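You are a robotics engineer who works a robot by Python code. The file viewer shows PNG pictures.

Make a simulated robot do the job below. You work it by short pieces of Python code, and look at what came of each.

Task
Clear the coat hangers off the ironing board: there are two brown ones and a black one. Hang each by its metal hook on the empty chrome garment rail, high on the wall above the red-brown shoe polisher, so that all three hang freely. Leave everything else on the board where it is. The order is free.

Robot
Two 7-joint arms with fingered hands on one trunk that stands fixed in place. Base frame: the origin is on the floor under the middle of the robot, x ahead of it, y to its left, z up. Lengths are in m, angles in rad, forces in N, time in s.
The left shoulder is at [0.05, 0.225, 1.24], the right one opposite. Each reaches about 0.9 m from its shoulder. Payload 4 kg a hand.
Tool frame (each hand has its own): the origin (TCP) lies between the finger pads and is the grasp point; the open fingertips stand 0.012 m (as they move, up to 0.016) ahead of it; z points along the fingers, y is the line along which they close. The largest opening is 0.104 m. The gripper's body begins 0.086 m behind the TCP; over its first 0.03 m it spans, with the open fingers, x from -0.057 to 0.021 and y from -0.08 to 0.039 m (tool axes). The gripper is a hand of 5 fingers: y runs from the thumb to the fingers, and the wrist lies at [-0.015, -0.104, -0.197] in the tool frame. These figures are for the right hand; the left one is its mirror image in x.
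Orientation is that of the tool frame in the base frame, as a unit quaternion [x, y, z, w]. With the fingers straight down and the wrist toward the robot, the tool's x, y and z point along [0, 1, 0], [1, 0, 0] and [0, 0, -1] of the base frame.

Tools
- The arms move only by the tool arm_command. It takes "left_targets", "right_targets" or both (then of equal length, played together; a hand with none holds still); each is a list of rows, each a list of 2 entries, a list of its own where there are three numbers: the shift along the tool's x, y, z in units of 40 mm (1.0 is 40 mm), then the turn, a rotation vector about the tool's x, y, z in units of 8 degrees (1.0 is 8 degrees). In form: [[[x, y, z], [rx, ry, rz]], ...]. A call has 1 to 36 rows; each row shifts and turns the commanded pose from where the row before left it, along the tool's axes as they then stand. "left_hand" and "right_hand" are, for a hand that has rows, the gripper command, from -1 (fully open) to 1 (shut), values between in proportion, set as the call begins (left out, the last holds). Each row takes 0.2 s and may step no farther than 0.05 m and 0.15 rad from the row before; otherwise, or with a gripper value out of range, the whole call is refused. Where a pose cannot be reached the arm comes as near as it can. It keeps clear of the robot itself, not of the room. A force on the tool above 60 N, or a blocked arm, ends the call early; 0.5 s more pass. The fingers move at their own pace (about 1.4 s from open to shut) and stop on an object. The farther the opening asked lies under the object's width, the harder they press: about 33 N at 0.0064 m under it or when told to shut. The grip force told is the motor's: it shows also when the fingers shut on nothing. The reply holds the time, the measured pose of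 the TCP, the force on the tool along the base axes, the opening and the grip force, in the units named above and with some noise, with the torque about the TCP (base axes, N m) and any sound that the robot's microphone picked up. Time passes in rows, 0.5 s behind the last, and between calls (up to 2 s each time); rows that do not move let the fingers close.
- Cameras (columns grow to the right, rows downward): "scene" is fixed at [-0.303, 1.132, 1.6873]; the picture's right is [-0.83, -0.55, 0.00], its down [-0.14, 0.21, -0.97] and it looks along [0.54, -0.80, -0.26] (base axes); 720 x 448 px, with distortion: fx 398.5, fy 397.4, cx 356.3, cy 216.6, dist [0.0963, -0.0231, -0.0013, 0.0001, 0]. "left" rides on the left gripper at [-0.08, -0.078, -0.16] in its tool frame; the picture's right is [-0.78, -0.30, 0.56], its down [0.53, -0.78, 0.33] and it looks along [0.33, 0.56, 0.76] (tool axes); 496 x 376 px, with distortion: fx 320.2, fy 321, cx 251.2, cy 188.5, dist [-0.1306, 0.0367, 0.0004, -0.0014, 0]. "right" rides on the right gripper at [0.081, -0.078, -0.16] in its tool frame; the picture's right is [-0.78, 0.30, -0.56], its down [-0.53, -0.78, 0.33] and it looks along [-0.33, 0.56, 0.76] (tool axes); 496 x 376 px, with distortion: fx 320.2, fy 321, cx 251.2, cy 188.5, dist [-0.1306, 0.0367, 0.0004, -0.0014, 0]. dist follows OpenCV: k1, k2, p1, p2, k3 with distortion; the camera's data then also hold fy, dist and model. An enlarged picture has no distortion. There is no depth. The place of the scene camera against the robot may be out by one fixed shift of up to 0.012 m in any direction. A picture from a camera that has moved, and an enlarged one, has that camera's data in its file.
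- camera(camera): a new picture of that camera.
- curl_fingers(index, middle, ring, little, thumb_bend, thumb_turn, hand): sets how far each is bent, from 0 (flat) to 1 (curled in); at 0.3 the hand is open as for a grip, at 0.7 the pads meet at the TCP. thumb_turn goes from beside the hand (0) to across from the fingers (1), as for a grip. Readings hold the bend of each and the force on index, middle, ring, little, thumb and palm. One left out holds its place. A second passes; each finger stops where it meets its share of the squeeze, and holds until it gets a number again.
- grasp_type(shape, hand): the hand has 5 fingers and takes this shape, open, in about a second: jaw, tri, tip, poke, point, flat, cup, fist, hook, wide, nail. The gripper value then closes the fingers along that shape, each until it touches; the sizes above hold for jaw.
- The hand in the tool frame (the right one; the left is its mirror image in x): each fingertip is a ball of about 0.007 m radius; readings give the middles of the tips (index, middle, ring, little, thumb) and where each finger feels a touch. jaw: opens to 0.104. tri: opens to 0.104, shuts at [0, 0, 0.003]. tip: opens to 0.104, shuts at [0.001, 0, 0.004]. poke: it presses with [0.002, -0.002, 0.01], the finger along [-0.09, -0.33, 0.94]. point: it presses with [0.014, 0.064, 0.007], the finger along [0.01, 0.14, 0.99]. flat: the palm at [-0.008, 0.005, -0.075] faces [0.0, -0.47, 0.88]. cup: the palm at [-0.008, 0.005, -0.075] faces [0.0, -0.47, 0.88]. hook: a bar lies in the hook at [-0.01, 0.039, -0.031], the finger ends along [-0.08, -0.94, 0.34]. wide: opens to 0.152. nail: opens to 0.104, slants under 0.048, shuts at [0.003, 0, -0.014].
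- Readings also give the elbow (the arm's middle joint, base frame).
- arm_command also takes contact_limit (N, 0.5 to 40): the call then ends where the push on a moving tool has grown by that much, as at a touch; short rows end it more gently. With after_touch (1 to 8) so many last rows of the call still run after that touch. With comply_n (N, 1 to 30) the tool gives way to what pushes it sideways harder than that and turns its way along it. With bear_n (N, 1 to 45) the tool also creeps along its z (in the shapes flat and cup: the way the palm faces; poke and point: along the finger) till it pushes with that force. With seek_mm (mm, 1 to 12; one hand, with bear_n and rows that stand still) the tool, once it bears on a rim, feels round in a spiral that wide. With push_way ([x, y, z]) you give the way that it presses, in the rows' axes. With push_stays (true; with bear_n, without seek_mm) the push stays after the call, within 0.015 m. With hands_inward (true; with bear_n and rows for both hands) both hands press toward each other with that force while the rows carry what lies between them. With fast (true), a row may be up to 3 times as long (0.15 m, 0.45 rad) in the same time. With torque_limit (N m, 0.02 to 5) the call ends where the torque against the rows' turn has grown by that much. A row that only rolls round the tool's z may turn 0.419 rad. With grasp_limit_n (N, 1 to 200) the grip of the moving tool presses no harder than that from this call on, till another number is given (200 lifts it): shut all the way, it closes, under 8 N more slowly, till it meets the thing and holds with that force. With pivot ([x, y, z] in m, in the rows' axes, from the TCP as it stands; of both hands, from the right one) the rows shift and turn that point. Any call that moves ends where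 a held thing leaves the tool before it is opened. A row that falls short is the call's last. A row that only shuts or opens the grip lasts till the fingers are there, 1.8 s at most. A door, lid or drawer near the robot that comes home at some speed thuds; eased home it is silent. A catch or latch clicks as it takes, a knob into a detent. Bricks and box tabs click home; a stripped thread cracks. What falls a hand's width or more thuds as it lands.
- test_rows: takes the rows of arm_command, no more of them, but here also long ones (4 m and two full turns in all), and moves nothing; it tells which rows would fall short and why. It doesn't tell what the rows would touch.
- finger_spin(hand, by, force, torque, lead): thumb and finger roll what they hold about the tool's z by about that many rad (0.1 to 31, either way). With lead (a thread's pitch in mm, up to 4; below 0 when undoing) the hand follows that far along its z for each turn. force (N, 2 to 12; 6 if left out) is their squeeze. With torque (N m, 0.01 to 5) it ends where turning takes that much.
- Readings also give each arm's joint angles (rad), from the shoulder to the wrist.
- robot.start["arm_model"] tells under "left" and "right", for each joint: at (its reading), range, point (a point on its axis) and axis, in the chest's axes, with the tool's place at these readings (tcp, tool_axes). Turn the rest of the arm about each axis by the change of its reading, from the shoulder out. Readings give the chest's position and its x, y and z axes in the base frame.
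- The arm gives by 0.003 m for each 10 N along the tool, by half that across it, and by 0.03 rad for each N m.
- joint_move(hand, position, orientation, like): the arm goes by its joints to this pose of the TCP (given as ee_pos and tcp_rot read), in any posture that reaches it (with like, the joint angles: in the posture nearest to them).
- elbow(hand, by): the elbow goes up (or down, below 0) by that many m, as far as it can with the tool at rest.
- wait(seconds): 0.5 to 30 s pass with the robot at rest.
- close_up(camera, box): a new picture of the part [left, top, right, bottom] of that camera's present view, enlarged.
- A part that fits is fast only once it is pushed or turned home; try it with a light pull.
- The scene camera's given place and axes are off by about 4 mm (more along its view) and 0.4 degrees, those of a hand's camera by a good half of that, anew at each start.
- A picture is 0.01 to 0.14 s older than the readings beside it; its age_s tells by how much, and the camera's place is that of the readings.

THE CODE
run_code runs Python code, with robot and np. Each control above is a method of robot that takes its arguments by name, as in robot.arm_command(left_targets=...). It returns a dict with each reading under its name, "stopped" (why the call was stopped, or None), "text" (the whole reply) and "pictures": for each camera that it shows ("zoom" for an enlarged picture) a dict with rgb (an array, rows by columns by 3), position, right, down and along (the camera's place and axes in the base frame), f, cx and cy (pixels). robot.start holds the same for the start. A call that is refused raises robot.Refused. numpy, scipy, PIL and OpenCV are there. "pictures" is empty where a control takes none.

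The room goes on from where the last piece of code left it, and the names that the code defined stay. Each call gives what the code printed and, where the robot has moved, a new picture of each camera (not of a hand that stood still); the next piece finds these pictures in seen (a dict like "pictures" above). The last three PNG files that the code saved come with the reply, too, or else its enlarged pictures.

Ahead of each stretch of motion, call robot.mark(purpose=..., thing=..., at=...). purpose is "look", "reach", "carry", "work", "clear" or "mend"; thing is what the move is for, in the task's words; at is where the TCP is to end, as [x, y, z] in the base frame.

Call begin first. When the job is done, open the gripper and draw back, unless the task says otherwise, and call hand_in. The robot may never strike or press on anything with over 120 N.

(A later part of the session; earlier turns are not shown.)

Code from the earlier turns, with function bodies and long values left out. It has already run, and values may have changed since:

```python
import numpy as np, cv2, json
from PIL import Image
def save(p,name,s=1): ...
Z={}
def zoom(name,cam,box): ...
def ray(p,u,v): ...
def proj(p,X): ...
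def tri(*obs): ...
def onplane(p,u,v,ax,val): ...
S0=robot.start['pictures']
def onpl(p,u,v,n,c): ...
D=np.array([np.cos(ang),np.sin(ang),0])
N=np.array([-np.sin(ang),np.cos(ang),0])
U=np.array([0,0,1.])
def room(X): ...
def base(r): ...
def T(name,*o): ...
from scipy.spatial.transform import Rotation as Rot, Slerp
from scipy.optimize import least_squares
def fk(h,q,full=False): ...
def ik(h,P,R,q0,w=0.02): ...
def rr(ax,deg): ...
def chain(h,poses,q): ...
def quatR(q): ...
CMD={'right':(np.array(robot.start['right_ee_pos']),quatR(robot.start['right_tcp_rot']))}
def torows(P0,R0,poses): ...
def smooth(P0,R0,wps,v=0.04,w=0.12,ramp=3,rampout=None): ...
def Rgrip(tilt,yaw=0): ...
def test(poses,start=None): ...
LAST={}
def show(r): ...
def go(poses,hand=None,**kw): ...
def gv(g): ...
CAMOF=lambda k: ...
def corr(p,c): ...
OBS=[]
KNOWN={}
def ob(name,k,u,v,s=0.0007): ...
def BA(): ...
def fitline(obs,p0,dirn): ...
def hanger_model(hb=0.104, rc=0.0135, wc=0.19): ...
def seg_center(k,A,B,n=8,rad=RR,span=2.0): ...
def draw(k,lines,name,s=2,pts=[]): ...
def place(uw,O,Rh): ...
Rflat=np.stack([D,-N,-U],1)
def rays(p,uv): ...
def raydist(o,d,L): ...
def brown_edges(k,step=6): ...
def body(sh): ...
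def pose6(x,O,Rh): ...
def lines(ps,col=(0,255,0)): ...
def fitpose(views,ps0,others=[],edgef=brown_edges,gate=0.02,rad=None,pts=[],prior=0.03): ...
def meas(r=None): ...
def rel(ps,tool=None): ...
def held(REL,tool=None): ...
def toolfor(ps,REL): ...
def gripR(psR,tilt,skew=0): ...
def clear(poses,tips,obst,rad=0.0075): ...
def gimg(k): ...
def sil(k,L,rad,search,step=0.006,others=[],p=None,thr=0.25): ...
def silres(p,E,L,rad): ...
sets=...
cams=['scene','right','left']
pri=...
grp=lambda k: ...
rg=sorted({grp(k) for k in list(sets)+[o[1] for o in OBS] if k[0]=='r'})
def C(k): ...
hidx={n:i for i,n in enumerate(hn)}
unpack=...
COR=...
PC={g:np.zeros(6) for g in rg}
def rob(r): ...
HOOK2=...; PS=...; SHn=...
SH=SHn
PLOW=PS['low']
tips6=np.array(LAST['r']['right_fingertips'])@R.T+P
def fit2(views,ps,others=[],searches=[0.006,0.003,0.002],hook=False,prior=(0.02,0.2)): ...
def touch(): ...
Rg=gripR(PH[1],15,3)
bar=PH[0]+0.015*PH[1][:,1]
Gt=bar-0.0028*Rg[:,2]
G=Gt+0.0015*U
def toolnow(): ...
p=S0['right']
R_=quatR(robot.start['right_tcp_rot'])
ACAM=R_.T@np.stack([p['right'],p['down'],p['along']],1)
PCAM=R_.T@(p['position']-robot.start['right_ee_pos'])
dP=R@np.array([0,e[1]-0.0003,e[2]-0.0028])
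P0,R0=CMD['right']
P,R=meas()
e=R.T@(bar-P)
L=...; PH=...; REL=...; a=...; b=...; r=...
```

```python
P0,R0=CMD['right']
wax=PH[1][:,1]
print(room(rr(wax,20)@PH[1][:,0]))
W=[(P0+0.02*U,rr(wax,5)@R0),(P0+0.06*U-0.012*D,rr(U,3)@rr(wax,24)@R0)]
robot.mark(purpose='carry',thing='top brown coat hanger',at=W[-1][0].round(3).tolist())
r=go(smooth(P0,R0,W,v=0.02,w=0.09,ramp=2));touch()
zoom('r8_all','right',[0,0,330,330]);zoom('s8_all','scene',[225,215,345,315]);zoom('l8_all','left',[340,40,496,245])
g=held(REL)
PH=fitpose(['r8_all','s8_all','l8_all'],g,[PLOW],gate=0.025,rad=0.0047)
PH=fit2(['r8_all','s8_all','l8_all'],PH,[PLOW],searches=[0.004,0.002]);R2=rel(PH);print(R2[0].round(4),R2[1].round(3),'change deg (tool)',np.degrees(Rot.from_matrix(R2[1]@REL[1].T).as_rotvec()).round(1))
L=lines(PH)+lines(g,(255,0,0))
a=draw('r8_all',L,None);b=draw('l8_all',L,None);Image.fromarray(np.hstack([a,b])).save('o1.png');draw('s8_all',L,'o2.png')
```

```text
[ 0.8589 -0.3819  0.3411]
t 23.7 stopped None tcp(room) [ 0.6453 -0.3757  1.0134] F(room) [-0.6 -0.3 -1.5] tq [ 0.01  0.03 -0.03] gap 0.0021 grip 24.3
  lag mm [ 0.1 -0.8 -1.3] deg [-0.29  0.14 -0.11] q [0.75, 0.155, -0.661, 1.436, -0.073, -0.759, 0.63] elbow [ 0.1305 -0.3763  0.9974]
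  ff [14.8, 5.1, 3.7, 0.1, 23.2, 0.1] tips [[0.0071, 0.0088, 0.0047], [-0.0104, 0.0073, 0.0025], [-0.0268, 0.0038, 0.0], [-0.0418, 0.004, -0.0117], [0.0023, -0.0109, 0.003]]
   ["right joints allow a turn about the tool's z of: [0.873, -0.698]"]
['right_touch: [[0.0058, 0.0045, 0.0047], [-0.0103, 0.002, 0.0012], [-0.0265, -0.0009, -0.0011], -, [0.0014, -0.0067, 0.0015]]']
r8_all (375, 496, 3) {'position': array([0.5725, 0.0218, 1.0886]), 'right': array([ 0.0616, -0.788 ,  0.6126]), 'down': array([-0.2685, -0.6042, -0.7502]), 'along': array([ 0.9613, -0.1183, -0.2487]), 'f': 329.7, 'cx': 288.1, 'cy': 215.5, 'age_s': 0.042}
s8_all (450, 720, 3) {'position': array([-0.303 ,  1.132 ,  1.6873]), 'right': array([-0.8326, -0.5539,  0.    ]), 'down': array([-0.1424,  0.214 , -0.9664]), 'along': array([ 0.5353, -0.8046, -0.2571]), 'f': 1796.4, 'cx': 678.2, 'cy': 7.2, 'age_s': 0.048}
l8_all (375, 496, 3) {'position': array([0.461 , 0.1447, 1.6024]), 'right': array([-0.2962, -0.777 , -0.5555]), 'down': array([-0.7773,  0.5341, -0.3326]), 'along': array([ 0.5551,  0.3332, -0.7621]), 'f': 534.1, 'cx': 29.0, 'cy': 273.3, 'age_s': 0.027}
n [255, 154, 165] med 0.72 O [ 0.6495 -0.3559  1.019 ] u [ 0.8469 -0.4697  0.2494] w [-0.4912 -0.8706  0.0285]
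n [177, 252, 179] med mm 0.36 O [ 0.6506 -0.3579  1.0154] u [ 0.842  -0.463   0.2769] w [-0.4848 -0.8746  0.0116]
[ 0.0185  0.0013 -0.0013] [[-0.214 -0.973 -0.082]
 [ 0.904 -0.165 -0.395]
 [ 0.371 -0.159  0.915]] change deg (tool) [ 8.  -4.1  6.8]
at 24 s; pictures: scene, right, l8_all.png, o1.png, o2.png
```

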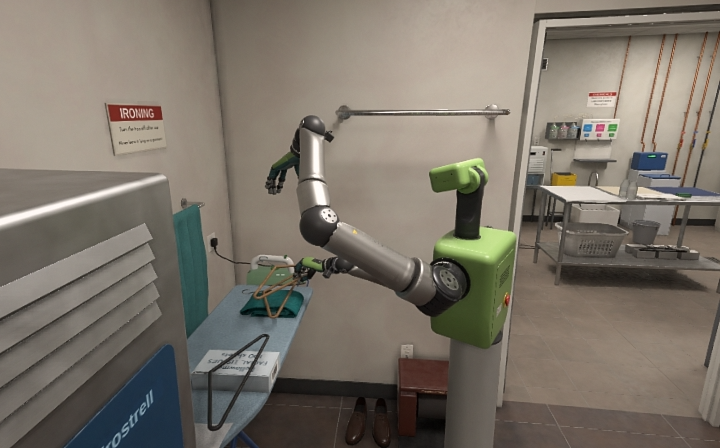

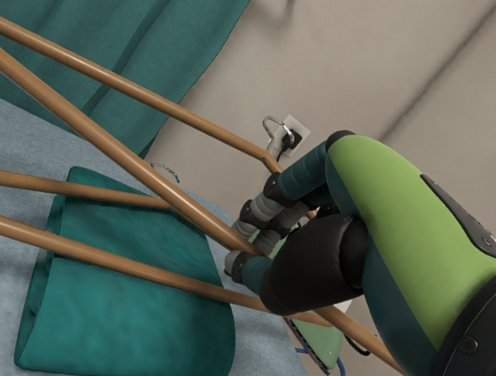

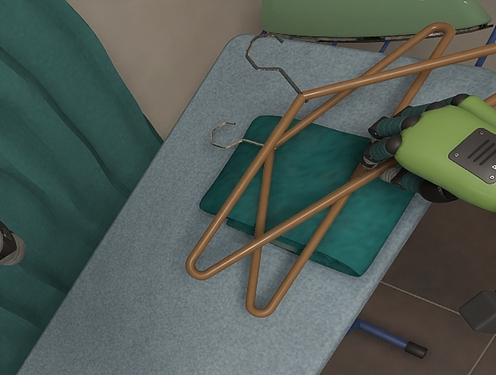

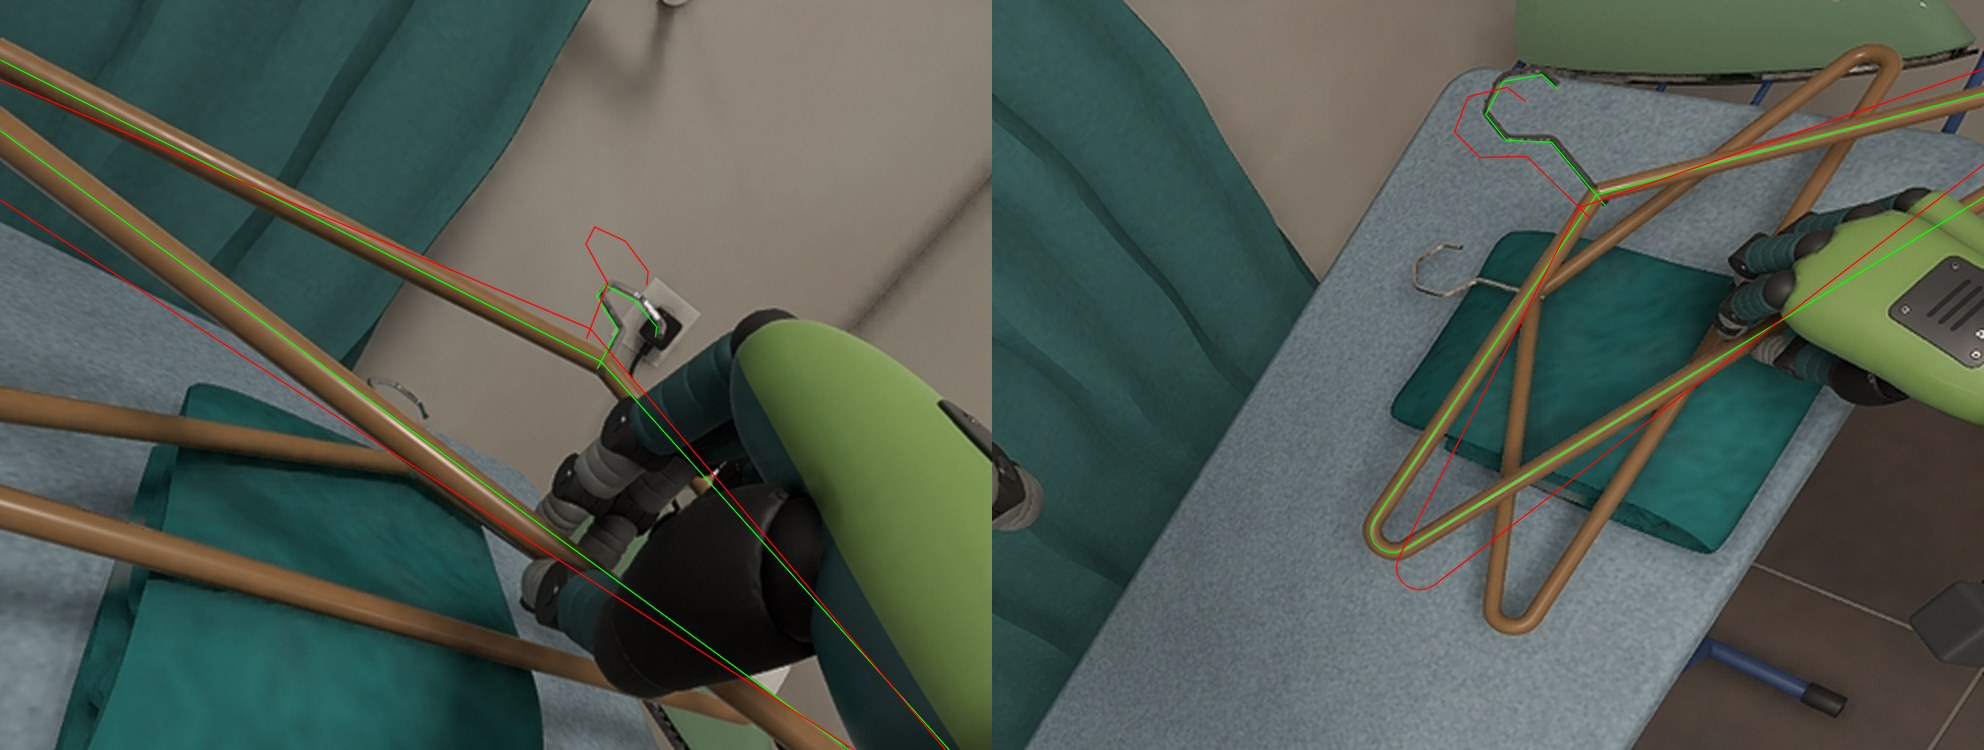

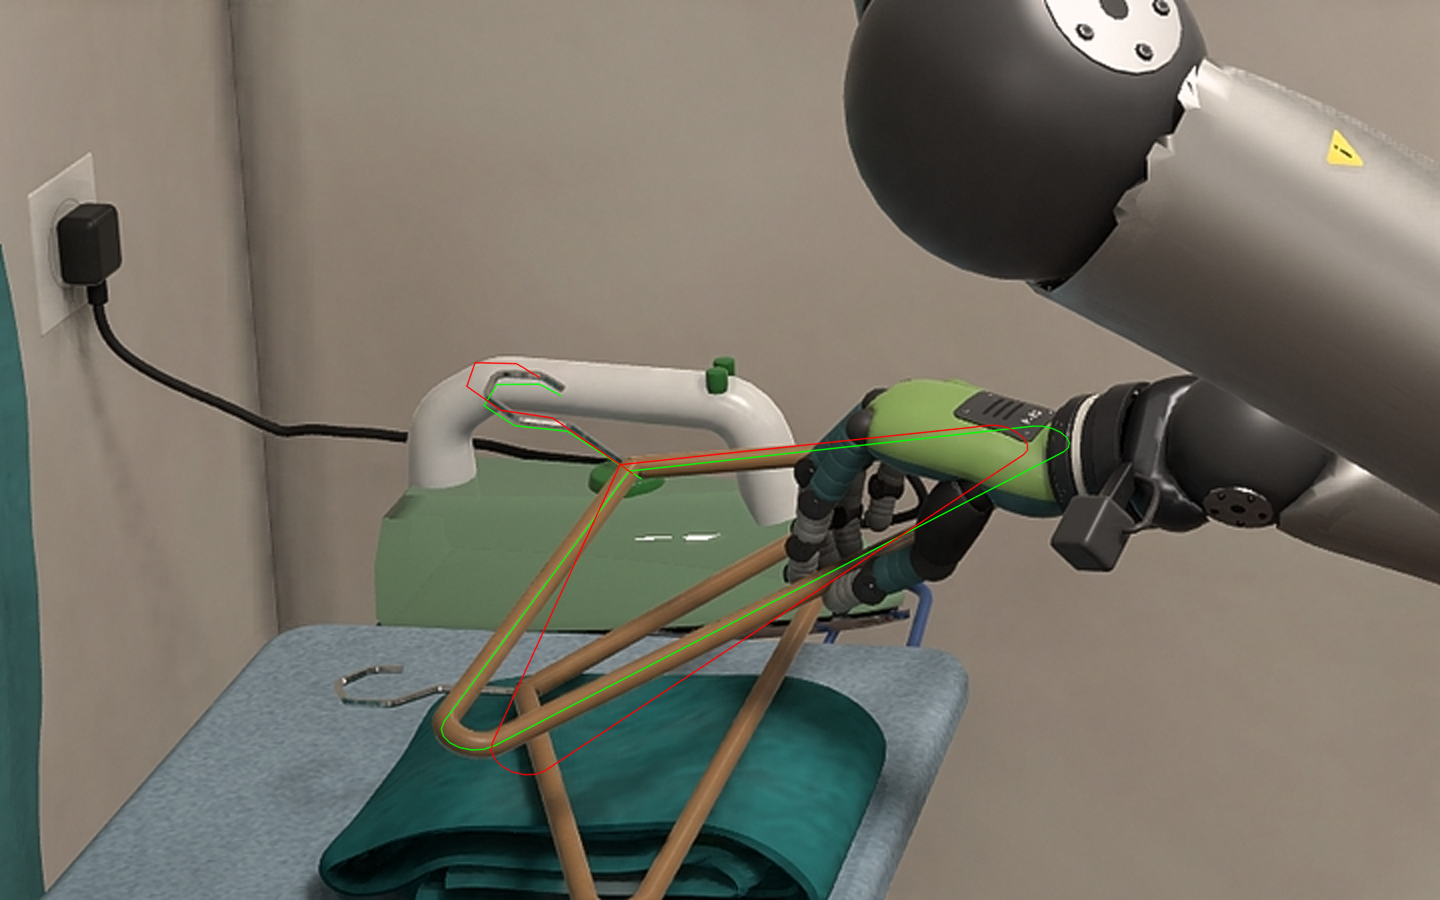

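```python
r=robot.camera(camera='right');print(r['text'])
zoom('r9_all','right',[0,0,330,330]);zoom('s9_all','scene',[225,215,345,315]);zoom('l9_all','left',[340,40,496,245])
PH9=fit2(['s9_all','l9_all'],PH,[PLOW],searches=[0.004,0.002])
PH8=fit2(['s8_all','l8_all'],PH,[PLOW],searches=[0.004,0.002])
a=fit2(['r9_all'],PH,[PLOW],searches=[0.004,0.002]);b=fit2(['r8_all'],PH,[PLOW],searches=[0.004,0.002])
print(np.abs(Z['r9_all']['rgb'].astype(float)-Z['r8_all']['rgb']).mean())
q=np.array(LAST['r']['right_joint angles']);print('fk',room(fk('right',q)[0]),'cmd',room(CMD['right'][0]))
Image.fromarray(np.hstack([Z['r8_all']['rgb'],Z['r9_all']['rgb']]).astype(np.uint8)).save('o1.png')
```

```text
taken
r9_all (375, 496, 3) {'position': array([0.5725, 0.0218, 1.0886]), 'right': array([ 0.0616, -0.788 ,  0.6126]), 'down': array([-0.2685, -0.6042, -0.7502]), 'along': array([ 0.9613, -0.1183, -0.2487]), 'f': 329.7, 'cx': 288.1, 'cy': 215.5, 'age_s': 0.042}
s9_all (450, 720, 3) {'position': array([-0.303 ,  1.132 ,  1.6873]), 'right': array([-0.8326, -0.5539,  0.    ]), 'down': array([-0.1424,  0.214 , -0.9664]), 'along': array([ 0.5353, -0.8046, -0.2571]), 'f': 1796.4, 'cx': 678.2, 'cy': 7.2, 'age_s': 0.048}
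l9_all (375, 496, 3) {'position': array([0.461 , 0.1447, 1.6024]), 'right': array([-0.2962, -0.777 , -0.5555]), 'down': array([-0.7773,  0.5341, -0.3326]), 'along': array([ 0.5551,  0.3332, -0.7621]), 'f': 534.1, 'cx': 29.0, 'cy': 273.3, 'age_s': 0.027}
n [249, 181] med mm 0.23 O [ 0.6511 -0.3598  1.0122] u [ 0.8342 -0.4553  0.311 ] w [-0.4753 -0.8797 -0.0128]
n [255, 180] med mm 0.21 O [ 0.6511 -0.3598  1.0121] u [ 0.8339 -0.4553  0.3119] w [-0.4754 -0.8797 -0.0133]
n [171] med mm 0.14 O [ 0.6444 -0.348   1.0162] u [ 0.808  -0.517   0.2827] w [-0.5437 -0.8391  0.0194]
n [170] med mm 0.16 O [ 0.6439 -0.347   1.0166] u [ 0.8061 -0.5213  0.28  ] w [-0.5482 -0.836   0.0219]
7.174102150537634
fk [ 0.6452 -0.3756  1.0142] cmd [ 0.6452 -0.3748  1.0147]
at 24 s; pictures: s9_all.png, l9_all.png, o1.png
```

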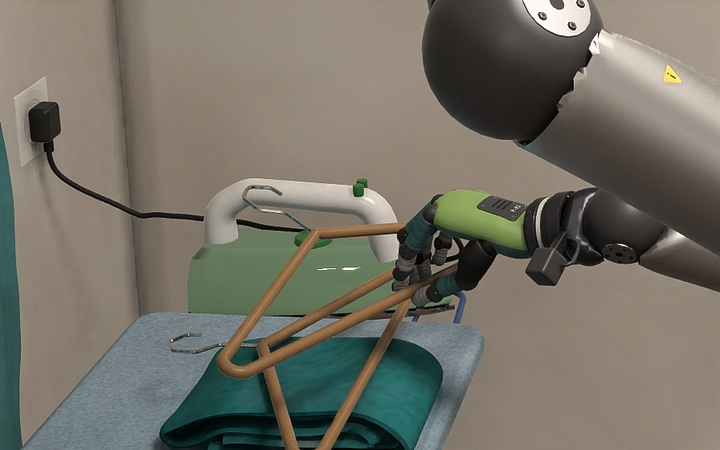

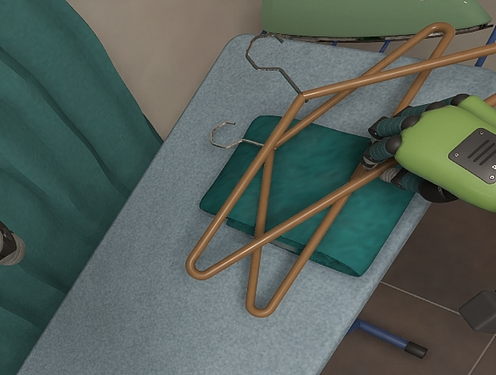

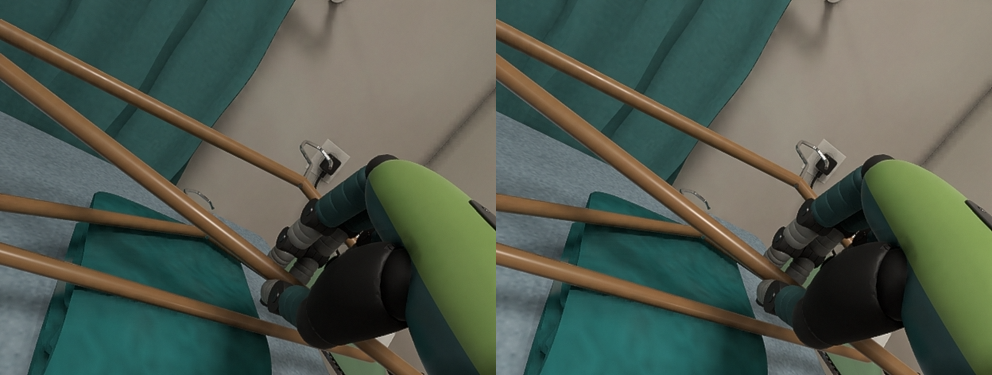

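```python
L=lines(PH9)+lines(PLOW,(0,200,255))
P,R=meas();tp=np.array(LAST['r']['right_fingertips'])@R.T+P
a=draw('r9_all',L,None,pts=tp);b=draw('l9_all',L,None,pts=tp);Image.fromarray(np.hstack([a,b])).save('o1.png');draw('s9_all',L,'o2.png',pts=tp)
a=onplane(C('s_floor'),40,297,2,0);b=onplane(C('s_floor'),378,316,2,0);print(room(a),room(b))
for uv in [(170,200),(171,270),(173,330)]: print(room(onplane(corr(S0['right'],COR['right']),*uv,2,0)))
for wn in [-0.945,-0.955,-0.965]:
  mL=onpl(C('s_railL'),235,240,N,wn);mR=onpl(C('s_railR'),325,233,N,wn);print(room(mL),room(mR))
  for so in [0.26,0.27,0.28]:
    eL=onpl(C('s_railL'),158,244,N,wn+so);eR=onpl(C('s_railR'),505,238,N,wn+so)
    print('  ',so,room(eL),room(eR))
```

```text
[ 0.9512 -0.9477  0.    ] [ 0.2038 -0.95    0.    ]
[ 0.8971 -0.9638  0.    ]
[ 0.5178 -0.9549  0.    ]
[ 0.2243 -0.9501  0.    ]
[ 0.5065 -0.945   1.6794] [-0.2139 -0.945   1.6789]
   0.26 [ 0.5065 -0.685   1.679 ] [-0.2167 -0.685   1.6785]
   0.27 [ 0.5052 -0.675   1.679 ] [-0.214  -0.675   1.6785]
   0.28 [ 0.5039 -0.665   1.6791] [-0.2113 -0.665   1.6786]
[ 0.5076 -0.955   1.6794] [-0.2163 -0.955   1.6789]
   0.26 [ 0.5077 -0.695   1.6789] [-0.2194 -0.695   1.6784]
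   0.27 [ 0.5065 -0.685   1.679 ] [-0.2167 -0.685   1.6785]
   0.28 [ 0.5052 -0.675   1.679 ] [-0.214  -0.675   1.6785]
[ 0.5087 -0.965   1.6793] [-0.2186 -0.965   1.6788]
   0.26 [ 0.509  -0.705   1.6789] [-0.2222 -0.705   1.6784]
   0.27 [ 0.5077 -0.695   1.6789] [-0.2194 -0.695   1.6784]
   0.28 [ 0.5065 -0.685   1.679 ] [-0.2167 -0.685   1.6785]
at 24 s; pictures: o1.png, o2.png
```

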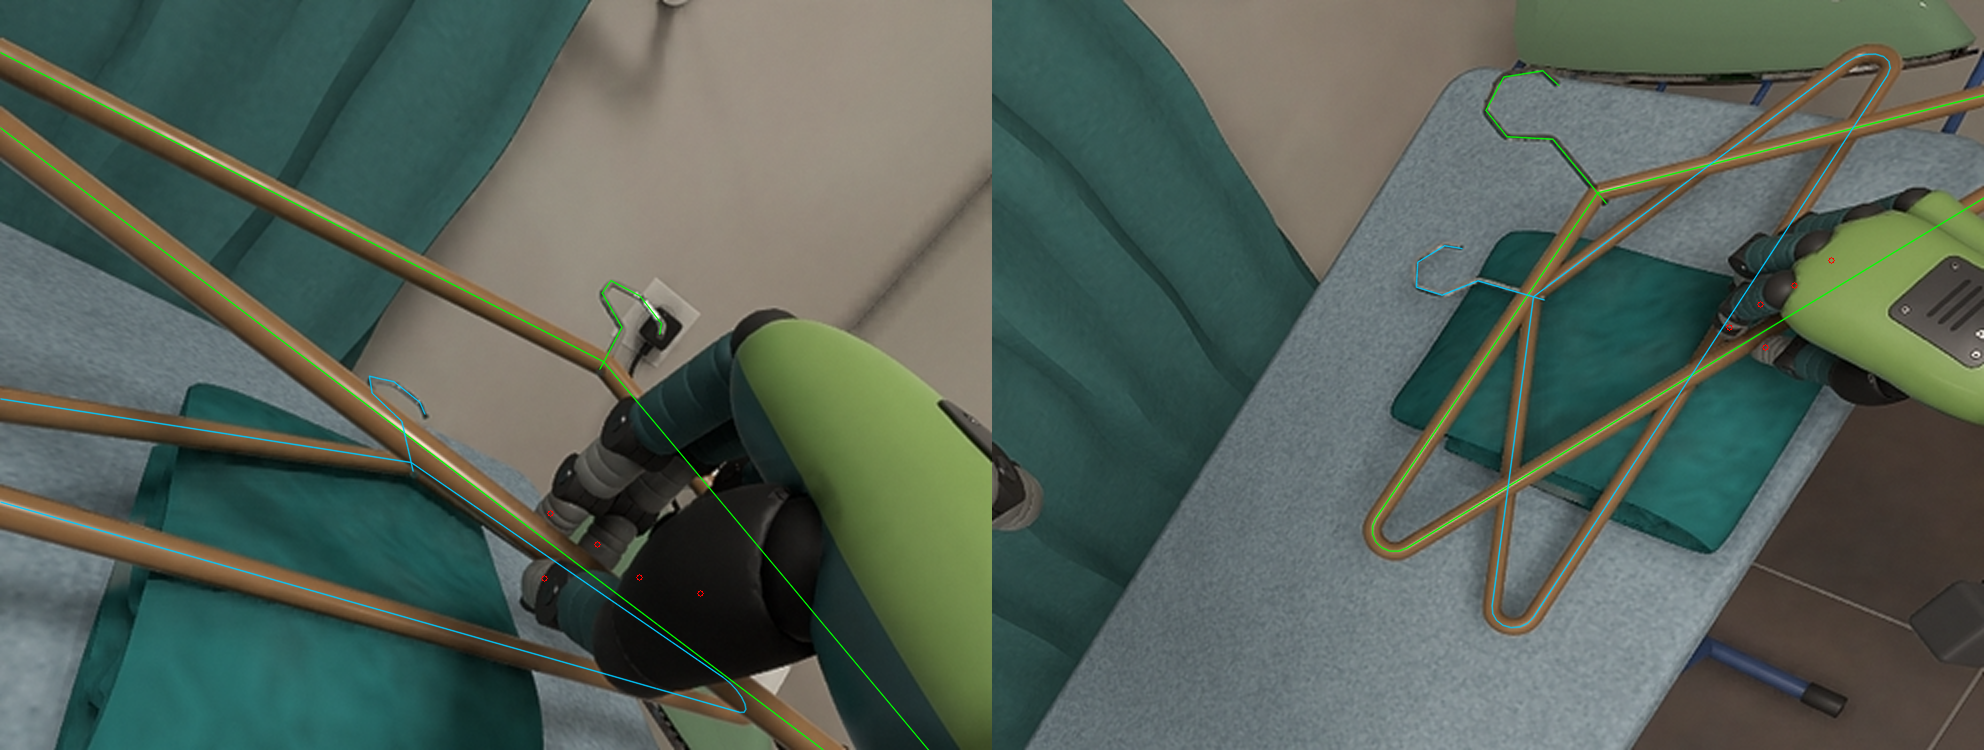

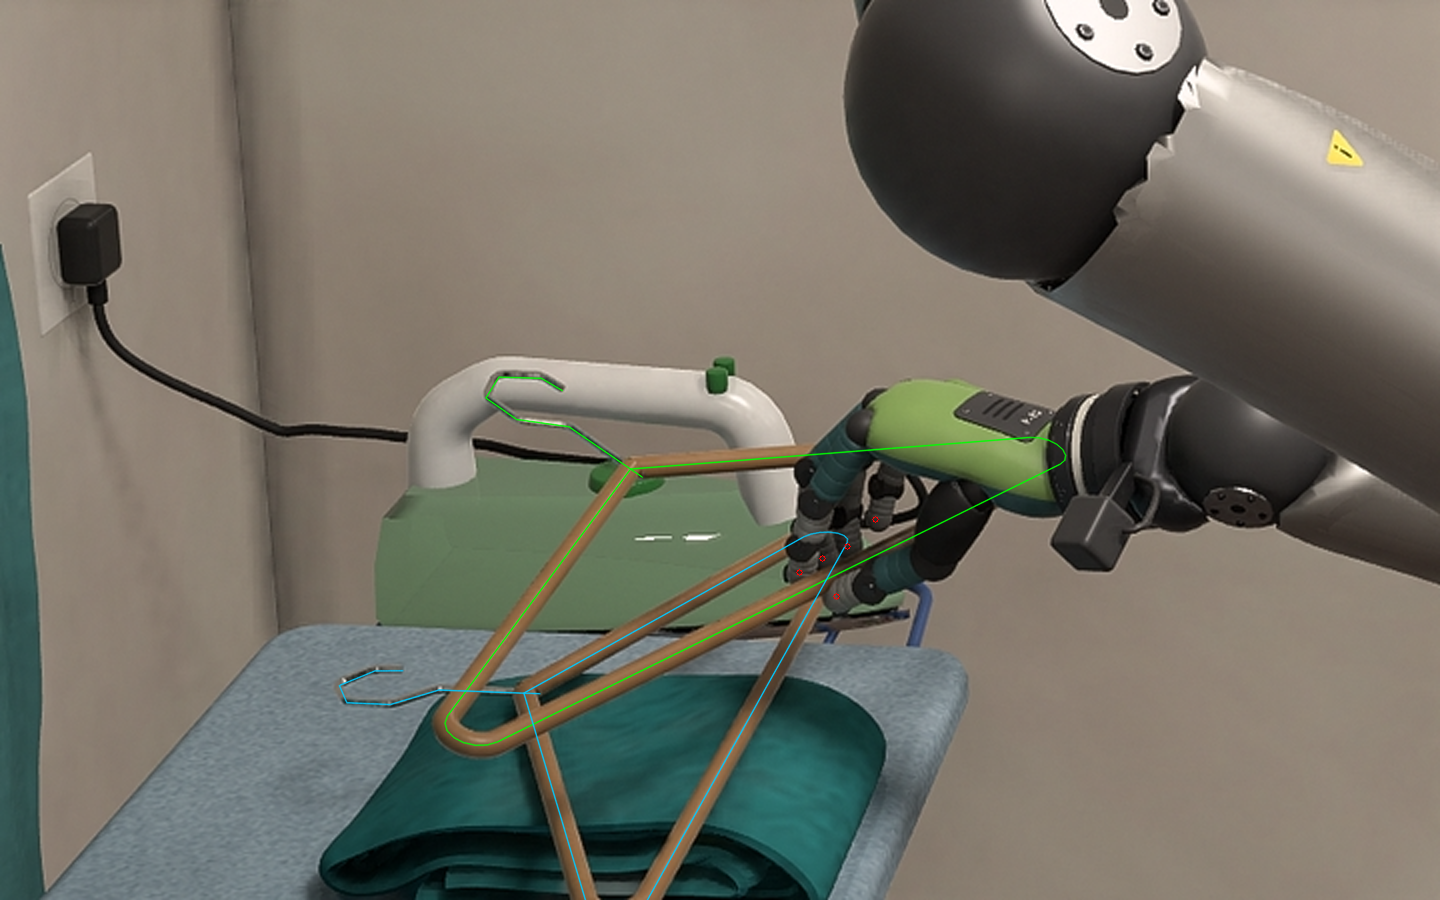

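```python
REL=rel(PH9);print(REL[0].round(4),REL[1].round(3))
RN=-0.683;RZ=1.678
def hpose(d,n,z,roll=90,yaw=0,pitch=0): return base([d,n,z]),rr(U,yaw)@rr(D,pitch)@rr(N,-roll)@Rflat
DH=0.38
W=[toolfor(hpose(0.585,-0.43,1.15,66,-15),REL),toolfor(hpose(0.45,-0.56,1.38,88,-2),REL),toolfor(hpose(DH,RN+0.07,RZ-0.152),REL)]
poses=smooth(*CMD['right'],W,v=0.035,w=0.095,ramp=3,rampout=4);print(len(poses))
chain('right',[('w',)+w for w in W],np.array(LAST['r']['right_joint angles']));test(poses)
```

```text
[0.0168 0.0001 0.0019] [[-0.208 -0.976 -0.064]
 [ 0.918 -0.172 -0.358]
 [ 0.338 -0.133  0.932]]
26
   w [ 0.55  0.24 -0.31  1.5  -0.3   0.25  0.59] err 0.0 0.0 elbow [ 0.07 -0.38  0.96] wrist [ 0.38 -0.45  1.07]
   w [ 0.84  0.6  -0.2   1.4  -0.09  0.63  0.94] err 0.0 0.0 elbow [ 0.04 -0.5   1.06] wrist [ 0.3  -0.63  1.23]
   w [ 1.15  0.79 -0.29  1.28 -0.07  0.62  1.22] err 0.0 0.0 elbow [ 0.02 -0.55  1.16] wrist [ 0.23 -0.69  1.37]
every row is in reach
right fingertips at the last pose, as now bent (base frame): [[0.632, -0.361, 1.537], [0.64, -0.376, 1.538], [0.648, -0.391, 1.538], [0.647, -0.41, 1.537], [0.641, -0.366, 1.518]]
at 24 s; pictures: scene
```

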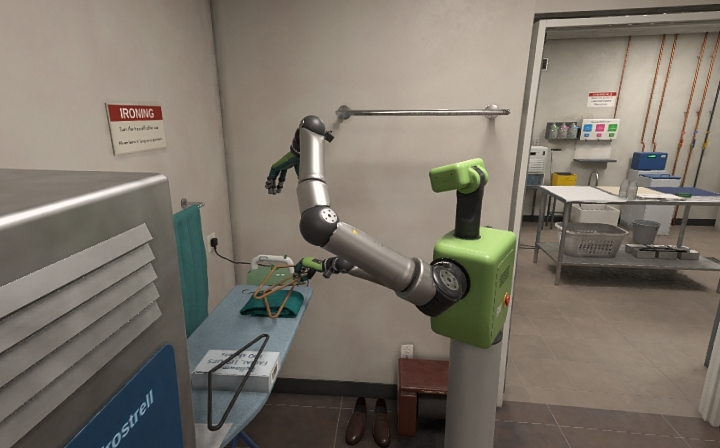

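```python
W[-1]=toolfor(hpose(DH,RN+0.08,RZ-0.152),REL)
poses=smooth(*CMD['right'],W,v=0.035,w=0.095,ramp=3,rampout=4)
robot.mark(purpose='carry',thing='top brown coat hanger',at=W[-1][0].round(3).tolist())
r=go(poses);touch()
zoom('r10_all','right',[0,0,496,376]);zoom('s10_all','scene',[315,95,435,190])
g=held(REL)
rail=lambda n,z:np.array([base([0.5,n,z]),base([-0.21,n,z])])
L=lines(g,(255,0,0))+[(rail(RN,RZ),(0,200,255))]
draw('r10_all',L,'o1.png');draw('s10_all',L,'o2.png')
```

```text
t 29.4 stopped None tcp(room) [ 0.3801 -0.6183  1.5281] F(room) [0.3 0.2 0. ] tq [-0.04  0.05 -0.02] gap 0.0021 grip 24.5
  lag mm [ 0.7  1.4 -0.7] deg [-0.26  0.18 -0.02] q [1.114, 0.756, -0.209, 1.328, -0.19, 0.586, 1.293] elbow [ 0.0298 -0.5446  1.1445]
  ff [14.1, 3.7, 4.6, 0.0, 22.9, 0.0] tips [[0.0045, 0.0077, 0.0051], [-0.0112, 0.0067, 0.0037], [-0.0274, 0.005, -0.0002], [-0.0418, 0.004, -0.0117], [-0.0002, -0.0106, 0.0019]]
   ["right joints allow a turn about the tool's z of: [3.84, -4.712]"]
['right_touch: [[0.0047, 0.0047, 0.0031], [-0.0102, 0.0026, 0.0008], [-0.0271, 0.0, -0.0025], -, [-0.0012, -0.0062, 0.0003]]']
r10_all (375, 496, 3) {'position': array([ 0.4984, -0.3827,  1.386 ]), 'right': array([-0.1281, -0.9597,  0.2501]), 'down': array([ 0.8385, -0.2395, -0.4893]), 'along': array([0.5296, 0.1471, 0.8354]), 'f': 286.8, 'cx': 250.0, 'cy': 188.3, 'age_s': 0.027}
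s10_all (450, 720, 3) {'position': array([-0.303 ,  1.132 ,  1.6873]), 'right': array([-0.8326, -0.5539,  0.    ]), 'down': array([-0.1424,  0.214 , -0.9664]), 'along': array([ 0.5353, -0.8046, -0.2571]), 'f': 1903.3, 'cx': 271.2, 'cy': 576.5, 'age_s': 0.032}
at 29 s; pictures: scene, right, s10_all.png, o1.png, o2.png
```

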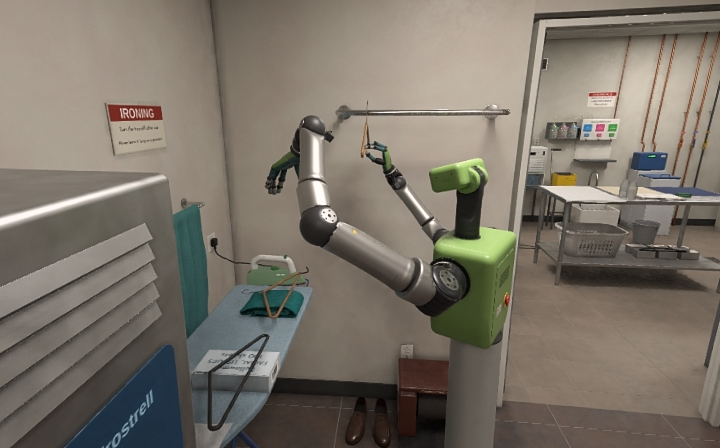

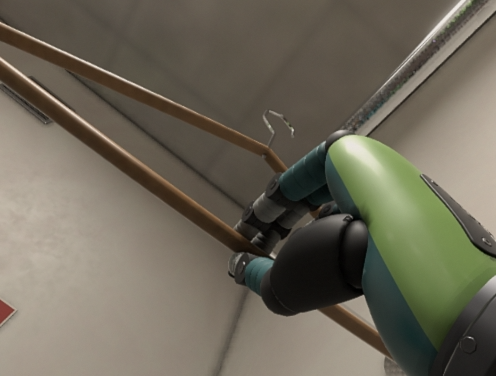

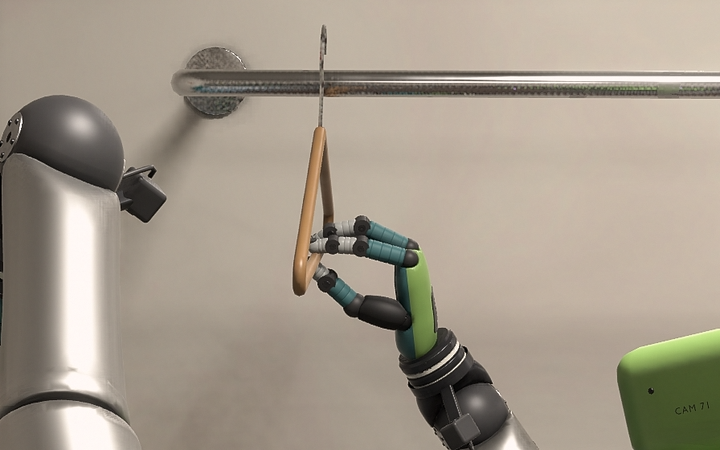

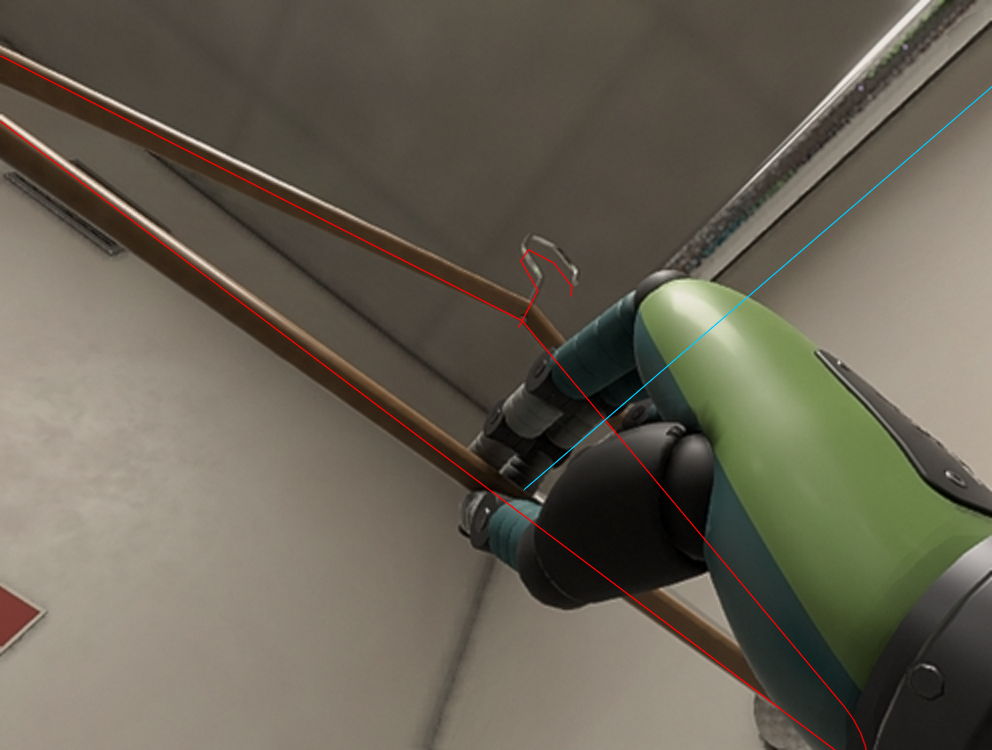

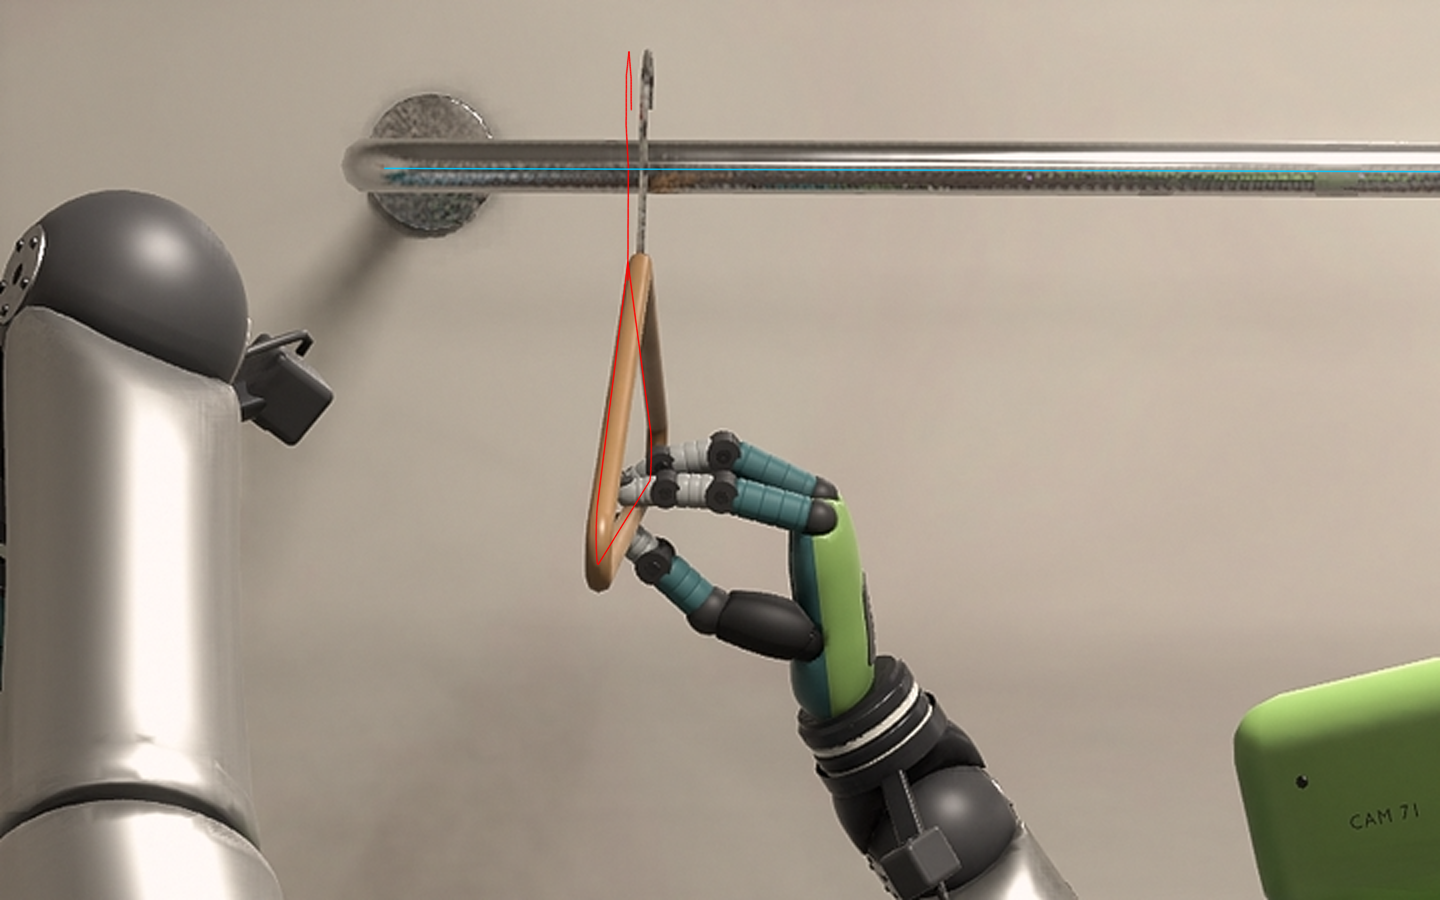

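```python
zoom('r10_hook','right',[240,90,320,170]);zoom('r10_rail','right',[335,0,496,140]);zoom('s10_hook','scene',[345,92,390,130])
a=draw('r10_hook',[],None);b=draw('r10_rail',[],None);Image.fromarray(np.hstack([a,b])).save('o1.png')
```

```text
r10_hook (375, 496, 3) {'position': array([ 0.4984, -0.3827,  1.386 ]), 'right': array([-0.1281, -0.9597,  0.2501]), 'down': array([ 0.8385, -0.2395, -0.4893]), 'along': array([0.5296, 0.1471, 0.8354]), 'f': 1469.7, 'cx': 112.6, 'cy': 459.9, 'age_s': 0.027}
r10_rail (375, 496, 3) {'position': array([ 0.4984, -0.3827,  1.386 ]), 'right': array([-0.1281, -0.9597,  0.2501]), 'down': array([ 0.8385, -0.2395, -0.4893]), 'along': array([0.5296, 0.1471, 0.8354]), 'f': 744.6, 'cx': -155.1, 'cy': 489.0, 'age_s': 0.027}
s10_hook (450, 720, 3) {'position': array([-0.303 ,  1.132 ,  1.6873]), 'right': array([-0.8326, -0.5539,  0.    ]), 'down': array([-0.1424,  0.214 , -0.9664]), 'along': array([ 0.5353, -0.8046, -0.2571]), 'f': 4806.0, 'cx': 225.6, 'cy': 1491.1, 'age_s': 0.032}
at 29 s; pictures: r10_rail.png, s10_hook.png, o1.png
```

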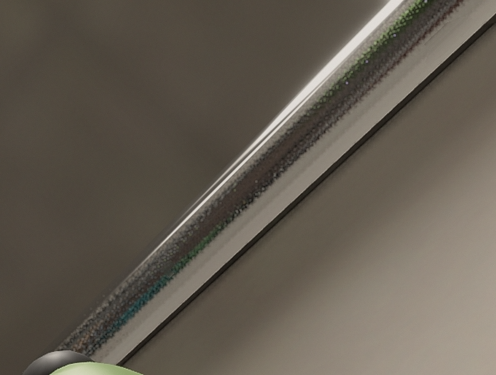

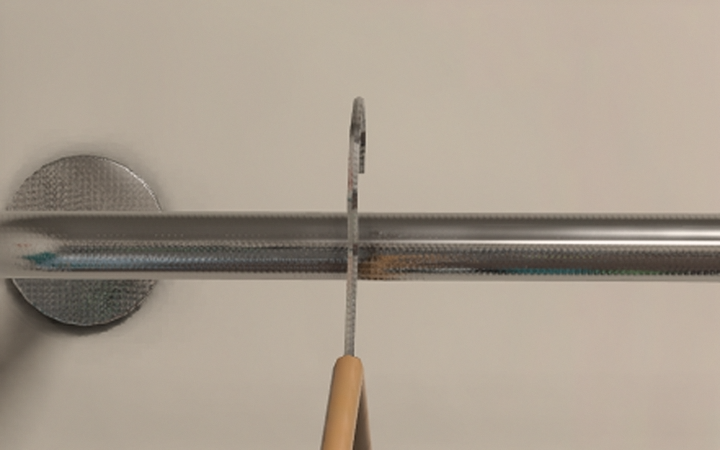

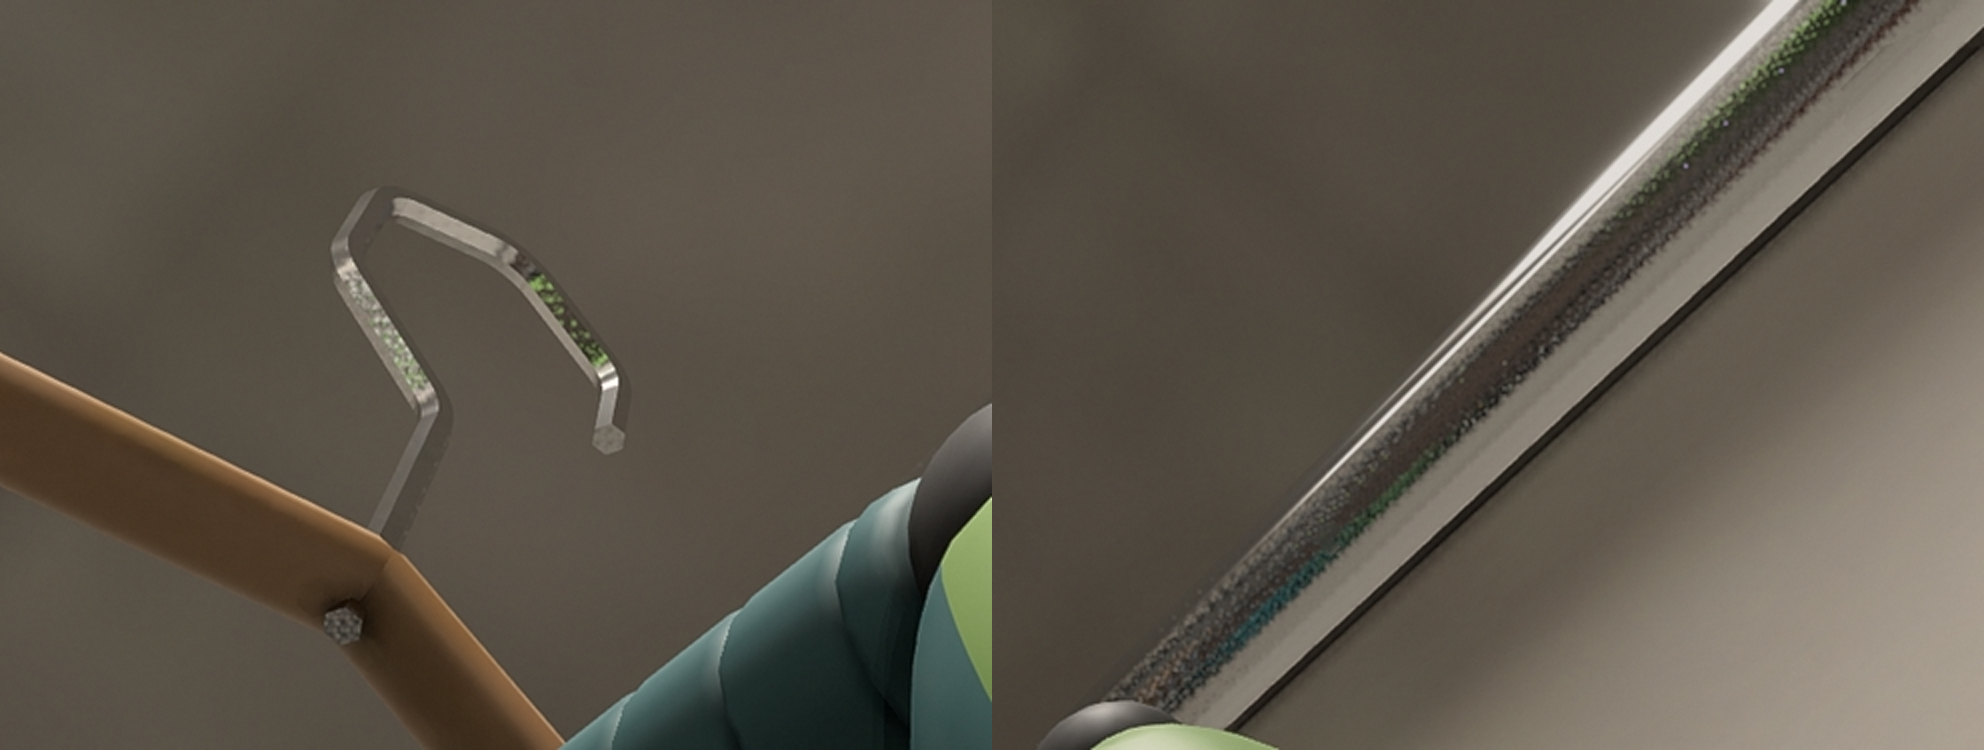

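```python
def fit3(views,ps,pts=[],others=[],searches=[0.006,0.004,0.003,0.002,0.002],extra=None,wpt=0.0002):
    """hanger pose from outline and hook points; pts: (picture, hook index, u, v)"""
    B=body(SH);cam={k:C(k) for k in set(views)|{p[0] for p in pts}}
    def fp(q):
        out=[np.zeros(0)]
        for k,i,u,v in pts:
            X=place(HOOK2[i:i+1],*q)[0];p=cam[k];out.append((proj(p,X)[0]-[u,v])*((X-p['position'])@p['along'])/p['f']/wpt)
        return np.concatenate(out)
    if pts:
        s=least_squares(lambda x:np.r_[fp(pose6(x,*ps)),x[:3]/0.002,x[3:]/0.05],np.zeros(6),x_scale=0.002);ps=pose6(s.x,*ps)
    for search in searches:
        E={k:sil(k,place(B,*ps),SH[3],search,step=0.006,others=[(place(B,*o),SH[3]) for o in others]) for k in views}
        sc=search/4
        def f(x):
            q=pose6(x,*ps);L=place(B,*q)
            return np.r_[np.concatenate([0.5*rob(silres(cam[k],E[k],L,SH[3])/sc) for k in views]),fp(q),x[:3]/0.02,x[3:]/0.2]
        s=least_squares(f,np.zeros(6),x_scale=0.002,ftol=1e-10);ps=pose6(s.x,*ps)
    L=place(B,*ps)
    print('med mm',[(k,len(E[k]),round(float(np.median(abs(silres(cam[k],E[k],L,SH[3]))))*1000,2)) for k in views if len(E[k])],'pts mm',(fp(ps)*wpt*1000).round(1).tolist())
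    print('O',room(ps[0]),'u',room(ps[1][:,0]),'w',room(ps[1][:,1]))
    return ps
pts=[('r10_hook',0,171.5,312.5),('r10_hook',1,216.5,203),('r10_hook',2,174,130),('r10_hook',3,194,101),('r10_hook',4,256.5,128),('r10_hook',5,306,190),('r10_hook',6,304,219),('s10_hook',6,362,173),('s10_hook',4,359,101.5)]
PH=fit3(['r10_all','s10_all'],g,pts)
REDGE=[('r10_rail',386.5,0,1),('r10_rail',230,164,1),('r10_rail',496,21,-1),('r10_rail',121.5,365,-1),('r10_rail',300,201,-1),('s10_hook',200,211.5,1),('s10_hook',700,213.5,1),('s10_hook',200,278.5,-1),('s10_hook',700,280.5,-1),('s_railR',20,204.5,1),('s_railR',20,271,-1),('s_railR',200,205,1),('s_railR',200,271.5,-1)]
def fitrail(ed):
    def f(x):
        A=base([0.3,x[0],x[1]]);t=base([1,x[2],x[3]]);t/=np.linalg.norm(t);out=[]
        for k,u,v,s in ed:
            o,d=ray(C(k),u,v);nn=np.cross(t,d);nn/=np.linalg.norm(nn);out.append(abs((o-A)@nn)-x[4])
        return np.r_[out,x[2]*0.05,x[3]*0.1]
    s=least_squares(f,[-0.655,1.678,0,0,0.012]);print(s.x.round(4),(s.fun*1000).round(1));return s.x
RX=fitrail(REDGE)
RN,RZ=RX[:2]
def railin(ps):
    # rail axis where it pierces the hanger's plane, as (u,w)
    O,Rh=ps;A=base([0.3,RX[0],RX[1]]);t=base([1,RX[2],RX[3]]);X=A+t*((O-A)@Rh[:,2])/(t@Rh[:,2]);return ((X-O)@Rh)[:2].round(4)
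print('rail in hanger',railin(PH))
def raill(): 
    return np.array([base([0.3+s,RX[0]+s*RX[2],RX[1]+s*RX[3]]) for s in (0.2,-0.5)])
L=lines(PH)+[(raill(),(0,200,255))]
a=draw('r10_hook',L,None);b=draw('r10_all',L,None);Image.fromarray(np.hstack([a,b])).save('o1.png');draw('s10_all',L,'o2.png')
```

```text
med mm [('r10_all', 217, 0.58), ('s10_all', 166, 0.31)] pts mm [-0.1, -0.3, 0.5, 0.9, -0.2, -0.5, -0.4, -1.0, 0.5, 0.3, 0.2, 0.4, -0.1, -0.3, -0.9, 0.1, 0.1, -0.1]
O [ 0.3794 -0.6042  1.5247] u [-0.0356  0.0369  0.9987] w [-0.0052 -0.9993  0.0367]
[-6.5250e-01  1.6788e+00 -9.2000e-03  1.4000e-03  1.2100e-02] [ 1.5  0.4  1.   0.2  0.6 -0.3 -0.3 -0.3 -0.5 -0.6 -0.4 -0.5 -0.6 -0.5
  0.1]
rail in hanger [0.1523 0.0546]
at 29 s; pictures: o1.png, o2.png
```

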